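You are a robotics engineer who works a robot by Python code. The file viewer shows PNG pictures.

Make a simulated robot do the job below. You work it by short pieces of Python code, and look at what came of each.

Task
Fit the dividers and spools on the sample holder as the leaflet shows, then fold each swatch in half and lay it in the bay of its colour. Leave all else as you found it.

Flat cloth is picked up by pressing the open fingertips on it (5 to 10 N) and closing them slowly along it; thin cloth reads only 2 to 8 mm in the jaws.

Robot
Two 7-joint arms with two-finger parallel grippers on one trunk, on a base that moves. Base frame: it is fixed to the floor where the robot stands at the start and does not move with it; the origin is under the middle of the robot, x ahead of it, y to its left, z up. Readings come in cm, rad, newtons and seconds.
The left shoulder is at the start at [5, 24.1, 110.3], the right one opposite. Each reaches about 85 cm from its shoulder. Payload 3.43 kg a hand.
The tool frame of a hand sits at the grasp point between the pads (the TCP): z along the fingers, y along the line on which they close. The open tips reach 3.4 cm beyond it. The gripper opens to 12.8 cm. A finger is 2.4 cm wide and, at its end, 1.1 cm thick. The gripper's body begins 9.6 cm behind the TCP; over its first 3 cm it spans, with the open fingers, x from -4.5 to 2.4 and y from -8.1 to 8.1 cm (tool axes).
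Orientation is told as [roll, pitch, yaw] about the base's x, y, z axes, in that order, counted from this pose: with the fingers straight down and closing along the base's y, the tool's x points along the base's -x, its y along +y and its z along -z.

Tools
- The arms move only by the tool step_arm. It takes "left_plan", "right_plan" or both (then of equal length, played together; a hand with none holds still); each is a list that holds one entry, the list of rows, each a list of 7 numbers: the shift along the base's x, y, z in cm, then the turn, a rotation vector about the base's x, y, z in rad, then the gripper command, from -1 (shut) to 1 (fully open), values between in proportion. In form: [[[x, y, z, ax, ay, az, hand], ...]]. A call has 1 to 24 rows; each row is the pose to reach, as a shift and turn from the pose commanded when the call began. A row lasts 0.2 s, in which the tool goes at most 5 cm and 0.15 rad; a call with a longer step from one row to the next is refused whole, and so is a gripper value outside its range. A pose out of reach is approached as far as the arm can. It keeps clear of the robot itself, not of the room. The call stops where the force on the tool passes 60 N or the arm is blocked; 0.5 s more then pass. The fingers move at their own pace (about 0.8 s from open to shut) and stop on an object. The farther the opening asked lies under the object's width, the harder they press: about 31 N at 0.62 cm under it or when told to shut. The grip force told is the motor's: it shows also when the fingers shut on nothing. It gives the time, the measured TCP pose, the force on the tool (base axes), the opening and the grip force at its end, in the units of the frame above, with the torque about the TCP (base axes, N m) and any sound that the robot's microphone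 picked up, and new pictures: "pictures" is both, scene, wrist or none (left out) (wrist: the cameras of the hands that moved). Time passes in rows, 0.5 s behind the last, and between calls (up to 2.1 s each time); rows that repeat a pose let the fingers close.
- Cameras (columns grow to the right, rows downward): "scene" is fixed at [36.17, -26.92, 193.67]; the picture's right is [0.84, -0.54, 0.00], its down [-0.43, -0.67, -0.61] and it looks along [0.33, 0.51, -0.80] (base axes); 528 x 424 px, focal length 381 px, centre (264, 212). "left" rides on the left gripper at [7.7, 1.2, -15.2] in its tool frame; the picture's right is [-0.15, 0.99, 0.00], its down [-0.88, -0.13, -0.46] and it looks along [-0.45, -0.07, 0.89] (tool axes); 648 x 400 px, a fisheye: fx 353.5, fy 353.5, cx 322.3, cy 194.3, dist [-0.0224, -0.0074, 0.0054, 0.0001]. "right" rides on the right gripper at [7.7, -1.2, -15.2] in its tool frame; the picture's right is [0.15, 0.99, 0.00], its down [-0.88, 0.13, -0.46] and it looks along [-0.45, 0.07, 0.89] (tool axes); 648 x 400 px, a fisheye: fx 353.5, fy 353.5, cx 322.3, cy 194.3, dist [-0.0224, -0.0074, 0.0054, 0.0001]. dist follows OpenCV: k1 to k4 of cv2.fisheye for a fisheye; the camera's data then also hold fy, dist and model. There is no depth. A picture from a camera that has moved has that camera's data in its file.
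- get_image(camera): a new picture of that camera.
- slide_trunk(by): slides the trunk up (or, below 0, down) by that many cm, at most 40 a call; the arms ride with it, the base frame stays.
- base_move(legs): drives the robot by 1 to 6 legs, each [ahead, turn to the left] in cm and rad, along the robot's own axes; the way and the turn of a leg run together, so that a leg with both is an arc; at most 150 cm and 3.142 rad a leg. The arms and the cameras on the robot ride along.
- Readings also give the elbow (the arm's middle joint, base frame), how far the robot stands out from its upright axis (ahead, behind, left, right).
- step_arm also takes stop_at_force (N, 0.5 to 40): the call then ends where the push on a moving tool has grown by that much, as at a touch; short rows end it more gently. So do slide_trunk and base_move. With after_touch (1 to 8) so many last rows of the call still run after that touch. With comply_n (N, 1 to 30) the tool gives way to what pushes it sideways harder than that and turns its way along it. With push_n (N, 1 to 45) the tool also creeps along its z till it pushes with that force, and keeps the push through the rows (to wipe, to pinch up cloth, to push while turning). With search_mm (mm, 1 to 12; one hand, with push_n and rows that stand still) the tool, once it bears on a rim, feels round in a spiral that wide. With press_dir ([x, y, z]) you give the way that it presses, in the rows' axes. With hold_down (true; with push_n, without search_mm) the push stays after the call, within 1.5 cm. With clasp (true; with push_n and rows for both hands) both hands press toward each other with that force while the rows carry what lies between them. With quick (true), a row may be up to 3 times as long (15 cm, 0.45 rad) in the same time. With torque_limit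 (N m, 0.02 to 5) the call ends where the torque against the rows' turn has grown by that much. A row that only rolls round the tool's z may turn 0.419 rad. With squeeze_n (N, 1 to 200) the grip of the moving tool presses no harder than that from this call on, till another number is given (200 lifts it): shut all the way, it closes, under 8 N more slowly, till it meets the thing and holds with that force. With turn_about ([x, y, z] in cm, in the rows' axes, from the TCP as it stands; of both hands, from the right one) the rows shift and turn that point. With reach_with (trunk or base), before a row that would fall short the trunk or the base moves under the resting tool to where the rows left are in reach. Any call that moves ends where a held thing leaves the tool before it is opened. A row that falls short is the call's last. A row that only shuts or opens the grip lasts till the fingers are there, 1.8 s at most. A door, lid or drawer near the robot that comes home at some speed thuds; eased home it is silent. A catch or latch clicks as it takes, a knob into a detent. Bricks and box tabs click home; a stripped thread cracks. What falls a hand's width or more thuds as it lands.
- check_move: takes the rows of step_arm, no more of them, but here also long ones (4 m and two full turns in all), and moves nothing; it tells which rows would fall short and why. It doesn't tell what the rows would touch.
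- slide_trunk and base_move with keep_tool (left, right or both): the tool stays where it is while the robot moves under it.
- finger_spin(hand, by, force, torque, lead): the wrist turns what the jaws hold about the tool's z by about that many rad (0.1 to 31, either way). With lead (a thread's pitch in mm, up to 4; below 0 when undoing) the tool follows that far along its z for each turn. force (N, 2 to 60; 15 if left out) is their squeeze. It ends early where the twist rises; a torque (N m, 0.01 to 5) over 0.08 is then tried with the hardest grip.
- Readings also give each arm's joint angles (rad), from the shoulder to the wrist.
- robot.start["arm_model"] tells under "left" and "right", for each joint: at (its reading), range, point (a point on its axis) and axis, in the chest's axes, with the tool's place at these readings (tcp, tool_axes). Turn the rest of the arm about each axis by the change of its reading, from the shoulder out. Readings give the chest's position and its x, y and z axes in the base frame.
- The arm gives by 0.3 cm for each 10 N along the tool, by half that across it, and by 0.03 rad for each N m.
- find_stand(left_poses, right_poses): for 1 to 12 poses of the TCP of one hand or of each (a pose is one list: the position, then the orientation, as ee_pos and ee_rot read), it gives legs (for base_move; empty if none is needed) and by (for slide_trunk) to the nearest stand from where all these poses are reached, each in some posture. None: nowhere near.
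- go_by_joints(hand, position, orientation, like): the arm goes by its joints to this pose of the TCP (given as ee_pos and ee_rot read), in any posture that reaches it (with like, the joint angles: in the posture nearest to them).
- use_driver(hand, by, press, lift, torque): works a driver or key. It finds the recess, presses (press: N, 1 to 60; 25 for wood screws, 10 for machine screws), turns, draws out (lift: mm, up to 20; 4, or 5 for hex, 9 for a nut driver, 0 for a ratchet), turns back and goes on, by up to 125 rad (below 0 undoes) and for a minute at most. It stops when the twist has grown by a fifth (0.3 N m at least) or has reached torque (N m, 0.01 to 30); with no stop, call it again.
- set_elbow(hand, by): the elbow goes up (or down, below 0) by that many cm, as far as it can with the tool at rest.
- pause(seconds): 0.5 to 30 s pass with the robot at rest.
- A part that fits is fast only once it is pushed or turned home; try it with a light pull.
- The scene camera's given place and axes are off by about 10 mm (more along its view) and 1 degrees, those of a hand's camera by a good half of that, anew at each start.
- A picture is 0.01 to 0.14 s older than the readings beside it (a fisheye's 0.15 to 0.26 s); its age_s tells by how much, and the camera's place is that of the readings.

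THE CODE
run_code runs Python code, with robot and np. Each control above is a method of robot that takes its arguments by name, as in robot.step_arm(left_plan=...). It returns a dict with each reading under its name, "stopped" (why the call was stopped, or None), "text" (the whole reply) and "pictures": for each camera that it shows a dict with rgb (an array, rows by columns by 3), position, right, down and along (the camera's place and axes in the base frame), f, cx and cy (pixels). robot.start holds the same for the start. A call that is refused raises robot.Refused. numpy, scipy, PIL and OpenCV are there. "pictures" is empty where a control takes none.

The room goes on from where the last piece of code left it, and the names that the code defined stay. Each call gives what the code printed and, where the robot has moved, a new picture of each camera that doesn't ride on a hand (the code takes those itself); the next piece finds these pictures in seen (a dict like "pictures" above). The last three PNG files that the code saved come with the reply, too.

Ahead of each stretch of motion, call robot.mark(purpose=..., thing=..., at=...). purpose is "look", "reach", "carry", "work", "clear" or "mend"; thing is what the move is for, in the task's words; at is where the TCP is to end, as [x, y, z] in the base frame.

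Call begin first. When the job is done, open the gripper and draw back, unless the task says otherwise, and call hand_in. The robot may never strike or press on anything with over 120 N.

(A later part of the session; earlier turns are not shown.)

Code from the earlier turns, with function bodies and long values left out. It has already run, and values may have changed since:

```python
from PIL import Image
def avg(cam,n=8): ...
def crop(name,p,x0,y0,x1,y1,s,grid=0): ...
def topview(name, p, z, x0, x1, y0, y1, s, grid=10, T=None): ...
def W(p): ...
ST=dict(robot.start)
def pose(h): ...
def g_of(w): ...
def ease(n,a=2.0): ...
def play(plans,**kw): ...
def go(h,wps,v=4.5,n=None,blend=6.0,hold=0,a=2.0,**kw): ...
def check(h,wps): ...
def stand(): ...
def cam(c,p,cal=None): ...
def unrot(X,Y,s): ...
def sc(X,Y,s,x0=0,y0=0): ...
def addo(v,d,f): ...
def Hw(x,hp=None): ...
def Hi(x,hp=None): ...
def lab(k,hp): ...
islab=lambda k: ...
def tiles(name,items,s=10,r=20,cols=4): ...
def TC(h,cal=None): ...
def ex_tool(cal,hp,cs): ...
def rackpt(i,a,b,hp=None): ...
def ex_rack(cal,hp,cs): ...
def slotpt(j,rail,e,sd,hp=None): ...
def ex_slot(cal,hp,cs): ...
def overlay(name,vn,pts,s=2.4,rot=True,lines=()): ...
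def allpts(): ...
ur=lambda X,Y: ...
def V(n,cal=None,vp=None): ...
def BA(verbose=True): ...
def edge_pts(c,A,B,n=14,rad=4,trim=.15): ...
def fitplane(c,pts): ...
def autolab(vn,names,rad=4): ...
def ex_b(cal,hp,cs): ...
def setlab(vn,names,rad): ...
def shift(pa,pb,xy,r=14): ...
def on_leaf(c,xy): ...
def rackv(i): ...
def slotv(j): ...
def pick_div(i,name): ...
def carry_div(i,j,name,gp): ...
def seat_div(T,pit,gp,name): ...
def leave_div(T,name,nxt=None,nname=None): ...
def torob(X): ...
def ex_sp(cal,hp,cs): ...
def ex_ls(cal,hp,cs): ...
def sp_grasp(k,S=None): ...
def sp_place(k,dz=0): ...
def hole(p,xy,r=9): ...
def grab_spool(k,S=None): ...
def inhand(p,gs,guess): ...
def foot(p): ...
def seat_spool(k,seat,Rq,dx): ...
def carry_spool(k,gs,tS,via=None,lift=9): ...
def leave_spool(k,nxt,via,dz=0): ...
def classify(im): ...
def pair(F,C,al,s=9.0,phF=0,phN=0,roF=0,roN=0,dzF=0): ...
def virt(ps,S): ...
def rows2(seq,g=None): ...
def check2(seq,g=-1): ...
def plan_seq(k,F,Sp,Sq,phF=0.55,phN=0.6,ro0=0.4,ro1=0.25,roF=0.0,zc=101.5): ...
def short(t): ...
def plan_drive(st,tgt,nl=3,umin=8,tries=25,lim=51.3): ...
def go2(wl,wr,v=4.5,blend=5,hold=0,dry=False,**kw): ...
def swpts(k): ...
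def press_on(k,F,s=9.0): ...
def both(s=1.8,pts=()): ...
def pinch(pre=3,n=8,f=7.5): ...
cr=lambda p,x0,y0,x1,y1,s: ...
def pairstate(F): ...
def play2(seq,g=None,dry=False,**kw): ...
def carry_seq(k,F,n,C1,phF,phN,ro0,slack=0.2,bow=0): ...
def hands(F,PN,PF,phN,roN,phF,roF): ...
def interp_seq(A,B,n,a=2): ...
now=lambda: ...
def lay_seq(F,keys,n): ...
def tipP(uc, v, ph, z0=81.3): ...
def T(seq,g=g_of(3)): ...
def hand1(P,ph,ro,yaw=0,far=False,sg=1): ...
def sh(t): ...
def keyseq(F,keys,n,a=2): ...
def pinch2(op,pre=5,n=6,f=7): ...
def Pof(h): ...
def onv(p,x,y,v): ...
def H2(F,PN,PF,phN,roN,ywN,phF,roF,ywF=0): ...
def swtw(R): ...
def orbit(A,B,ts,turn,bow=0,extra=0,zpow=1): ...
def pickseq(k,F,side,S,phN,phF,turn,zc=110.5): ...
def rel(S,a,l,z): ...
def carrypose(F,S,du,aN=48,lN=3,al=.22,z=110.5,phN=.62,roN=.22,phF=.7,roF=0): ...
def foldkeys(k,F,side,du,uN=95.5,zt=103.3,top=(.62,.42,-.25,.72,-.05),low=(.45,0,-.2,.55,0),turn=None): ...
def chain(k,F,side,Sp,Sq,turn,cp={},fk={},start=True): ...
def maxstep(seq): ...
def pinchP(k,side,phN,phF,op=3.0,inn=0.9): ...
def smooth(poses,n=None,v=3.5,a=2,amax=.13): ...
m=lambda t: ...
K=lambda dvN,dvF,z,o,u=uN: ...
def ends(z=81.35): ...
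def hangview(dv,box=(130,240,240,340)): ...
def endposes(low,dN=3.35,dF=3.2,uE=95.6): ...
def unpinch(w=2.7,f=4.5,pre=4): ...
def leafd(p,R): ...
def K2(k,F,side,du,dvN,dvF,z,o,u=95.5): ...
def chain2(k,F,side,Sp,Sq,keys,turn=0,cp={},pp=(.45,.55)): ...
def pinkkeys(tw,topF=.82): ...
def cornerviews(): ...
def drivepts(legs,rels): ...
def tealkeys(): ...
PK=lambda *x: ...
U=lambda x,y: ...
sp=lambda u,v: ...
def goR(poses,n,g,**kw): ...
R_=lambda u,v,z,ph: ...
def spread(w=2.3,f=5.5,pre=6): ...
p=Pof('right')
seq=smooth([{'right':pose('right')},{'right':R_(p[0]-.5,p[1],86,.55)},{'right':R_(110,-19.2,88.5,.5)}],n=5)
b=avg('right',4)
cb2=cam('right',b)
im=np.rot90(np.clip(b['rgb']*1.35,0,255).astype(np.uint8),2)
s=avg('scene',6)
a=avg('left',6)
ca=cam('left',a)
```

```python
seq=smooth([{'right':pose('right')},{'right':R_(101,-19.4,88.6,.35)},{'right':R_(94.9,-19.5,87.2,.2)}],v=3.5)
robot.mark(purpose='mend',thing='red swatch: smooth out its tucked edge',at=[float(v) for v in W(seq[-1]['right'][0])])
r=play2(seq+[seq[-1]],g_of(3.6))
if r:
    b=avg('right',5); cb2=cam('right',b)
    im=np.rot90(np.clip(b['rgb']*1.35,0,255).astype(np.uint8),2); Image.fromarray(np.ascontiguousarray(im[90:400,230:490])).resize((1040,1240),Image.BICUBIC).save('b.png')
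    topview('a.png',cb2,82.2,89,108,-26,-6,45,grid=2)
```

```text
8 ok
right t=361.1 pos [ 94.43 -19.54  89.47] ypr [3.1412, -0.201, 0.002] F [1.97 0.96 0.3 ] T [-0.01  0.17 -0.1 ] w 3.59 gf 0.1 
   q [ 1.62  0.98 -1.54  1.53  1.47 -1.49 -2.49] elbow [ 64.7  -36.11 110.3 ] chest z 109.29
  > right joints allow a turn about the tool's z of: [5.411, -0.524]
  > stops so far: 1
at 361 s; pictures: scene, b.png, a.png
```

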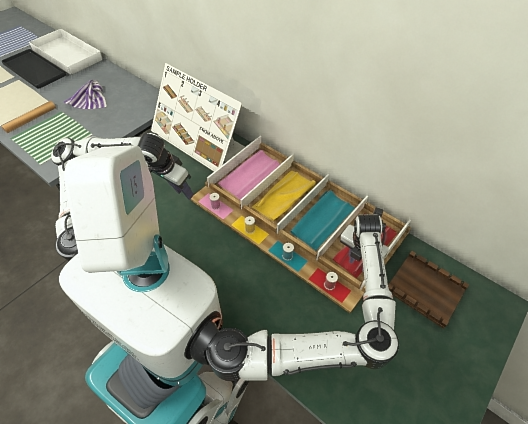

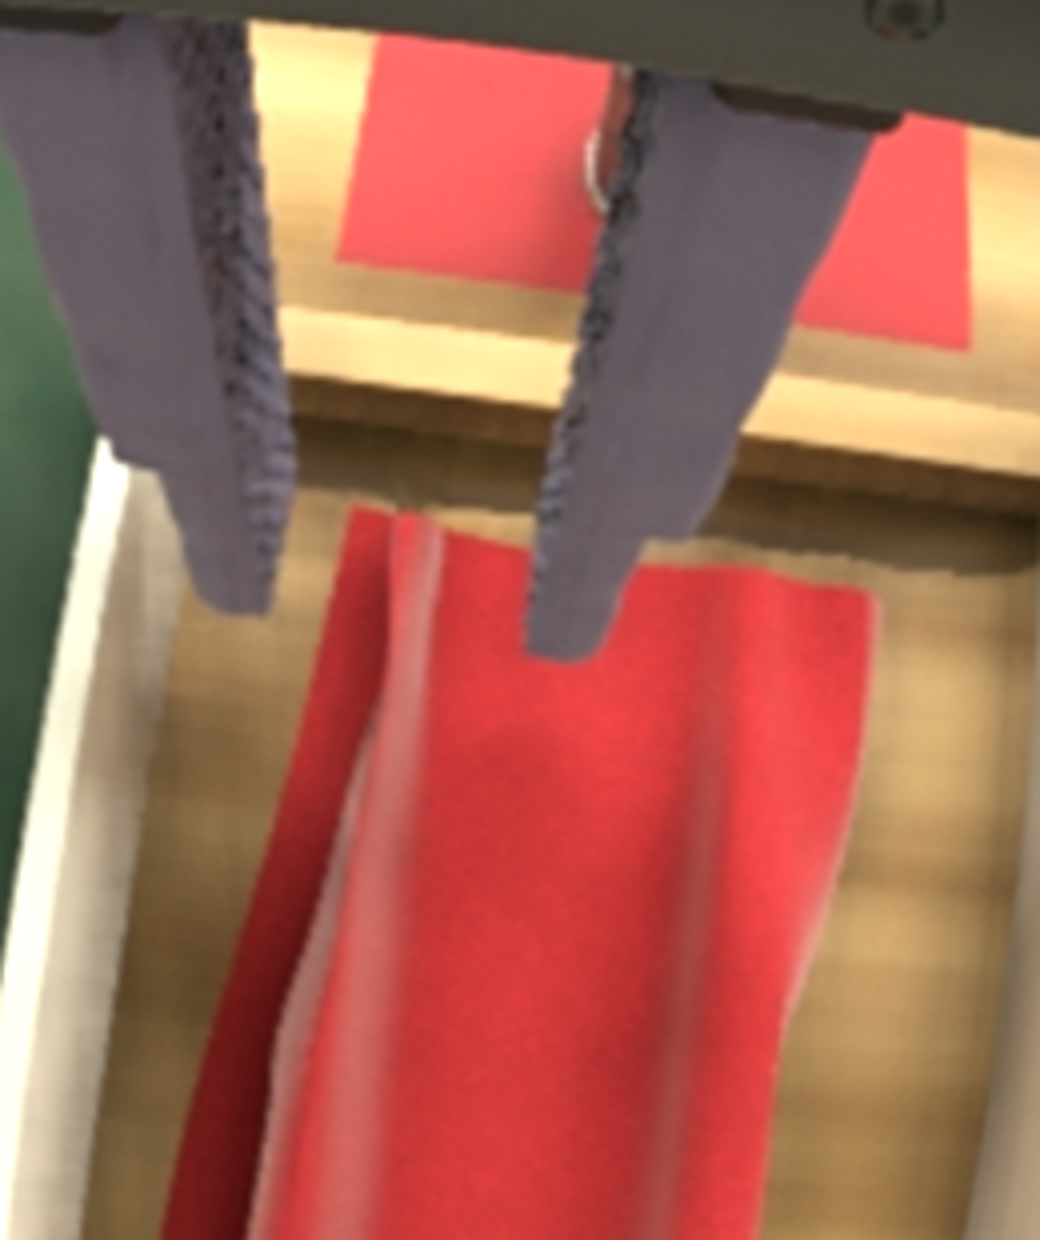

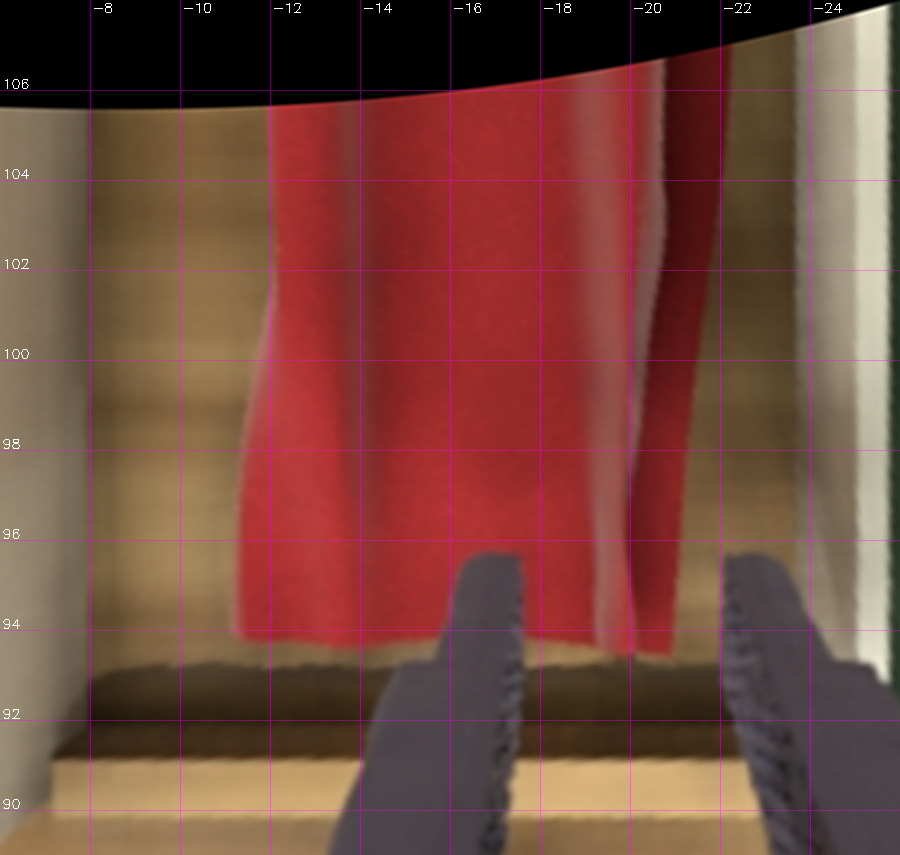

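```python
S=stand()
pk=hand1(rel(S,42,-25,99),.25,0,-.3,True)
seq=smooth([{'right':pose('right')},{'right':R_(93.5,-19.5,93,.2)},{'right':pk}],v=3.8)
L=pose('left'); seq=[{**s_,'left':L} for s_ in seq]; print(maxstep(seq))
g=[g_of(3.6)]*2+[1.0]*(len(seq)-2)
robot.mark(purpose='clear',thing='sample holder',at=[float(v) for v in W(pk[0])])
r=play2(seq+[seq[-1]],g+[1.0])
s=avg('scene',10); cs=cam('scene',s)
crop('c.png',s,140,50,480,340,4)
a,b=both(2)
```

```text
(np.float64(3.7), 0.077)
10 ok
right t=363.4 pos [ 79.89 -10.41 101.39] ypr [2.839, -0.25, -0.005] F [ 1.79  0.39 -1.6 ] T [-0.02  0.17 -0.1 ] w 12.8 gf 0.1 
   q [ 1.89  0.96 -1.42  2.07  1.68 -1.82 -1.63] elbow [ 64.07 -35.8  115.7 ] chest z 109.35
left t=363.4 pos [ 73.21  35.77 101.28] ypr [0.092, 0.298, -0.0] F [-1.04  2.73  0.5 ] T [-0.5  -0.15 -0.22] w 12.8 gf 0.0 
   q [ 1.75  0.98 -1.22  2.21  1.67 -1.81  1.23] elbow [ 54.94  60.95 113.3 ] chest z 109.35
  > left joints allow a turn about the tool's z of: [4.189, -1.745]
  > right joints allow a turn about the tool's z of: [4.538, -1.222]
  > stops so far: 1
at 363 s; pictures: scene, c.png, a.png, b.png
```

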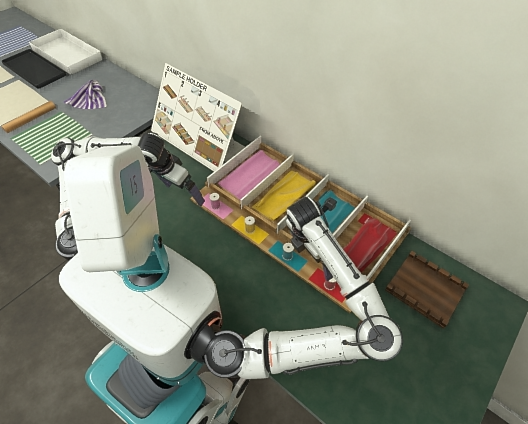

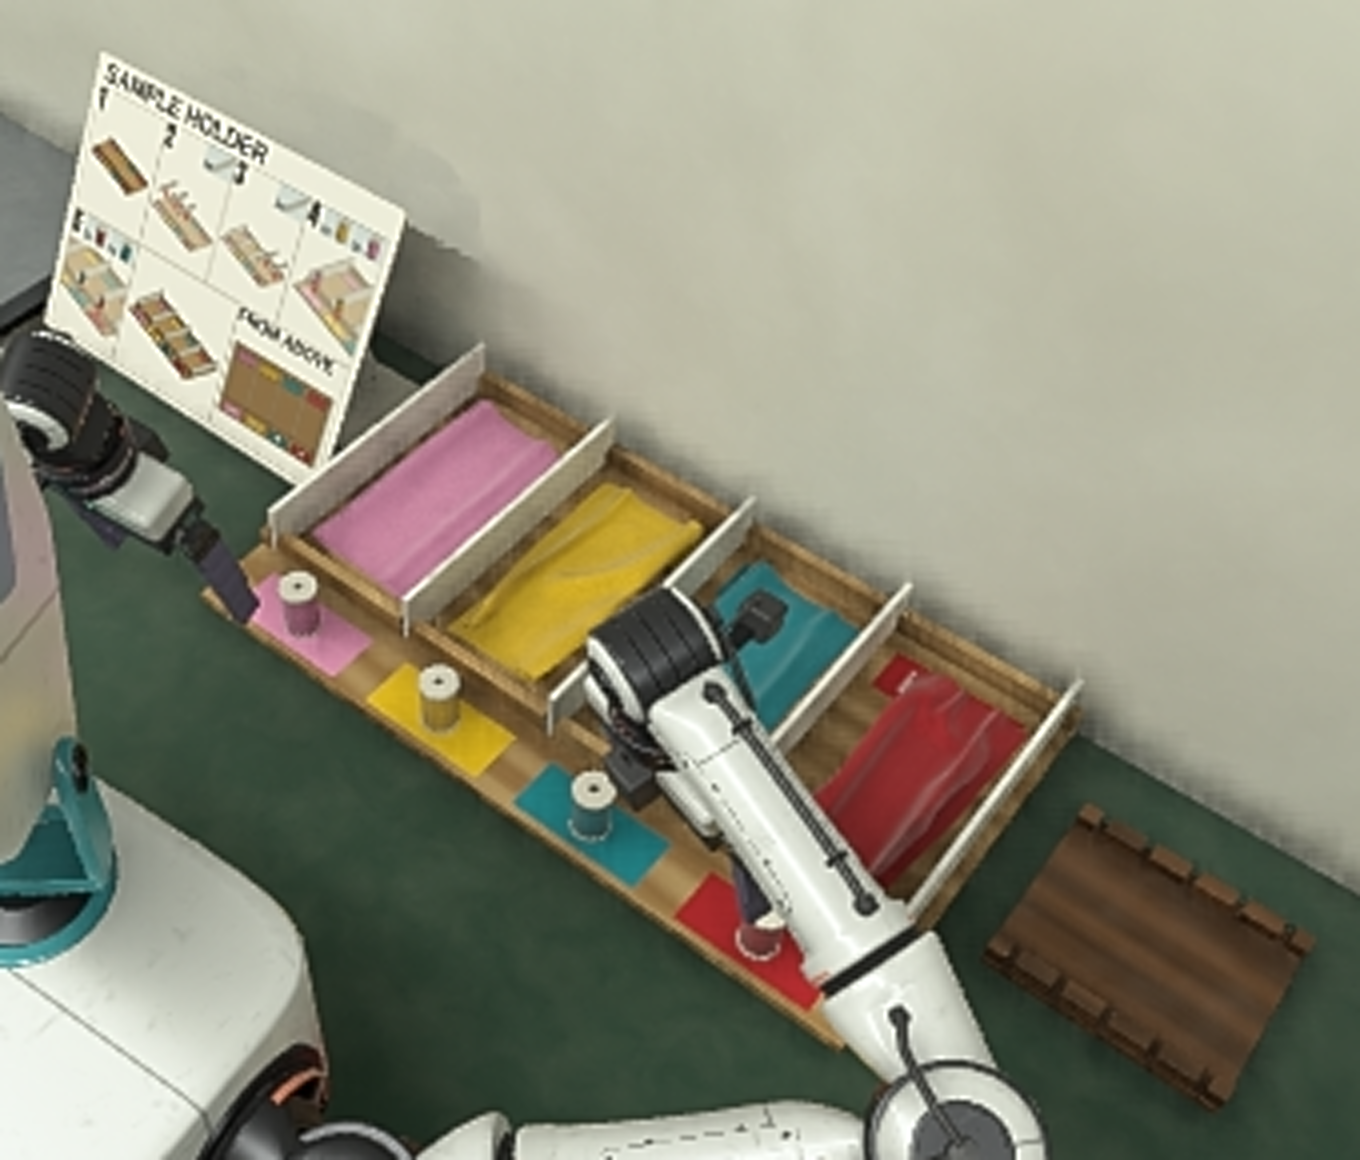

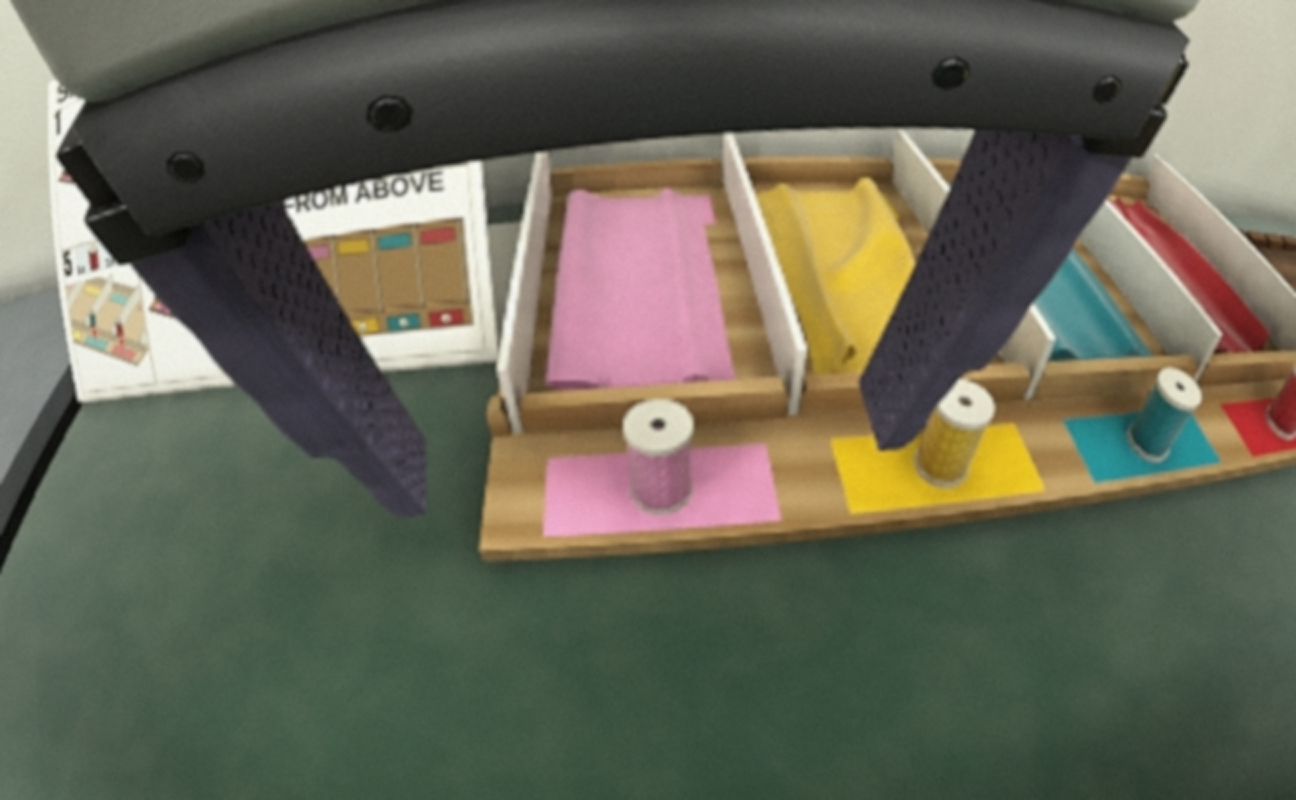

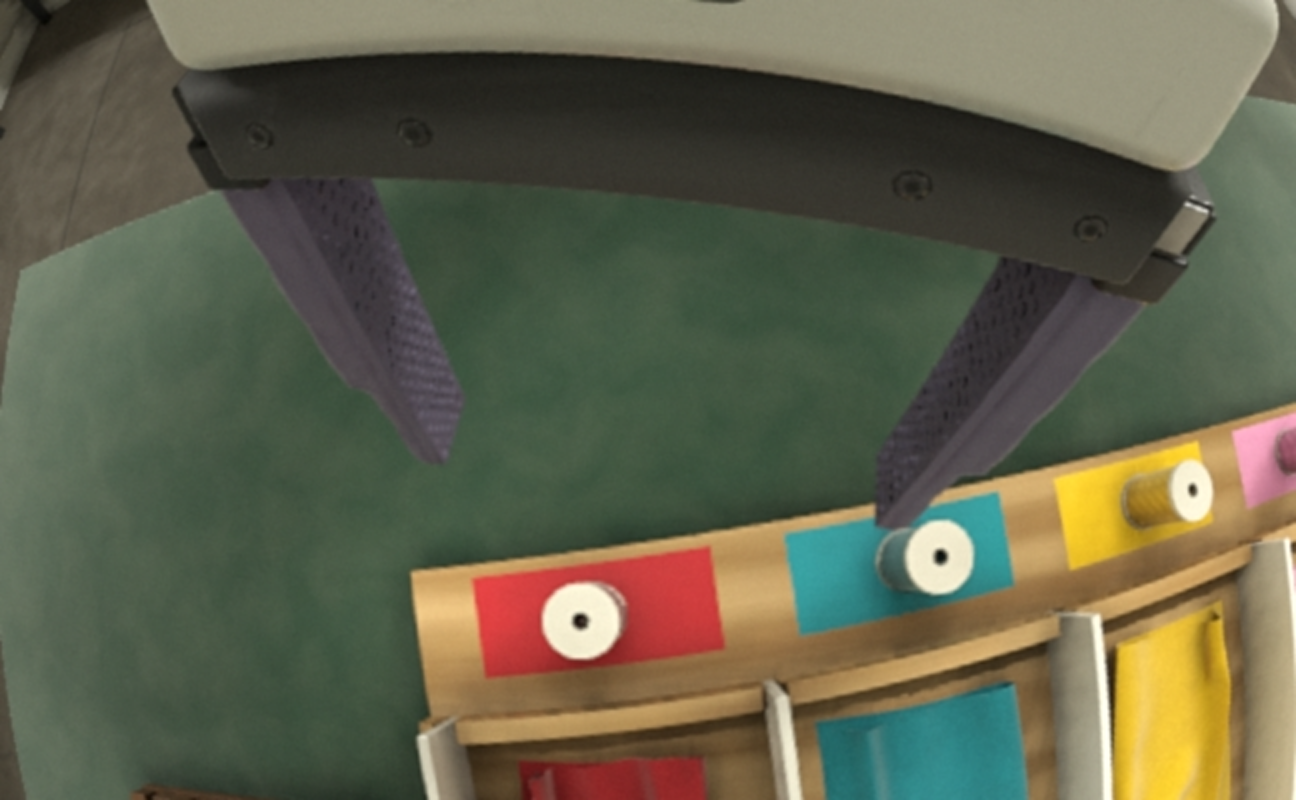

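```python
A0=np.clip(V('S0')['rgb'],0,255).astype(np.float32); A1=np.clip(s['rgb'],0,255).astype(np.float32)
d=np.clip(np.abs(A1-A0).max(2)*3,0,255).astype(np.uint8)
Image.fromarray(d).resize((1056,848),Image.BICUBIC).save('a.png')
Image.fromarray(np.hstack([A0,A1]).astype(np.uint8)).resize((1584,636),Image.BICUBIC).save('b.png')
print(ST['time_s'])
```

```text
363.4
at 363 s; pictures: a.png, b.png
```

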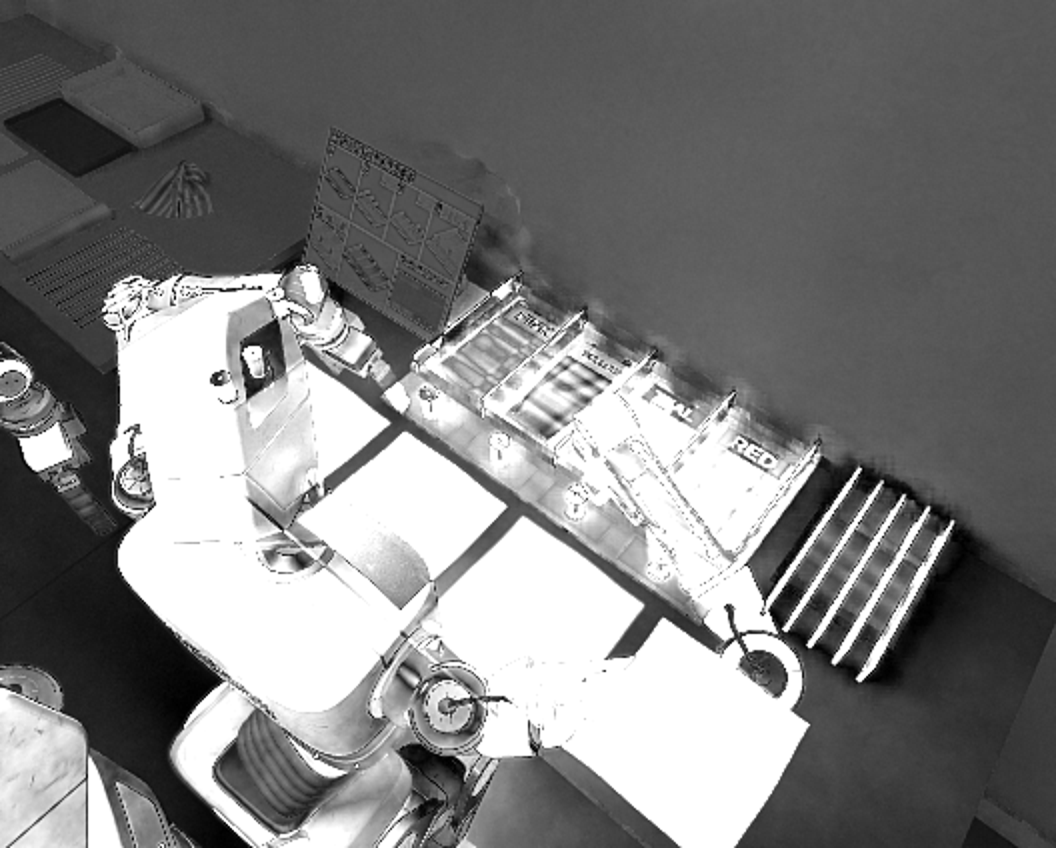

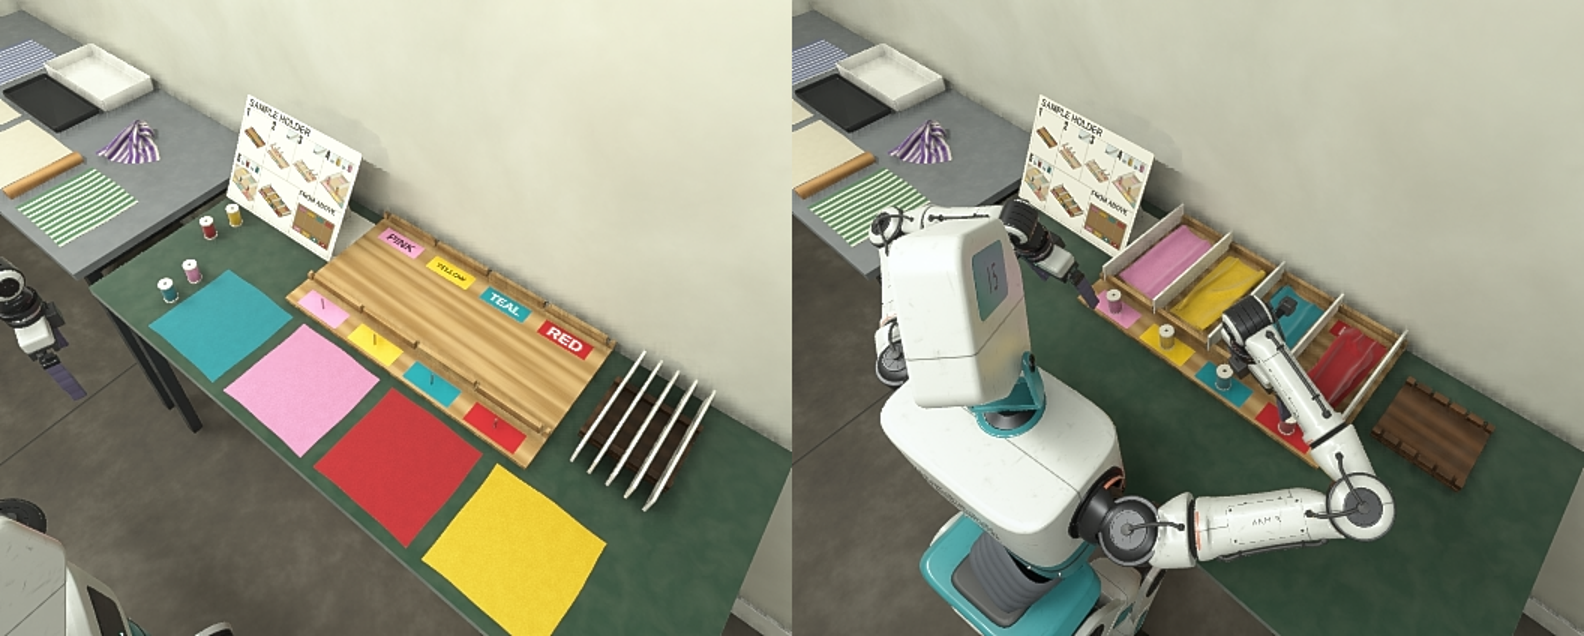

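Request:
hand_in()

```text
Handed in.
```

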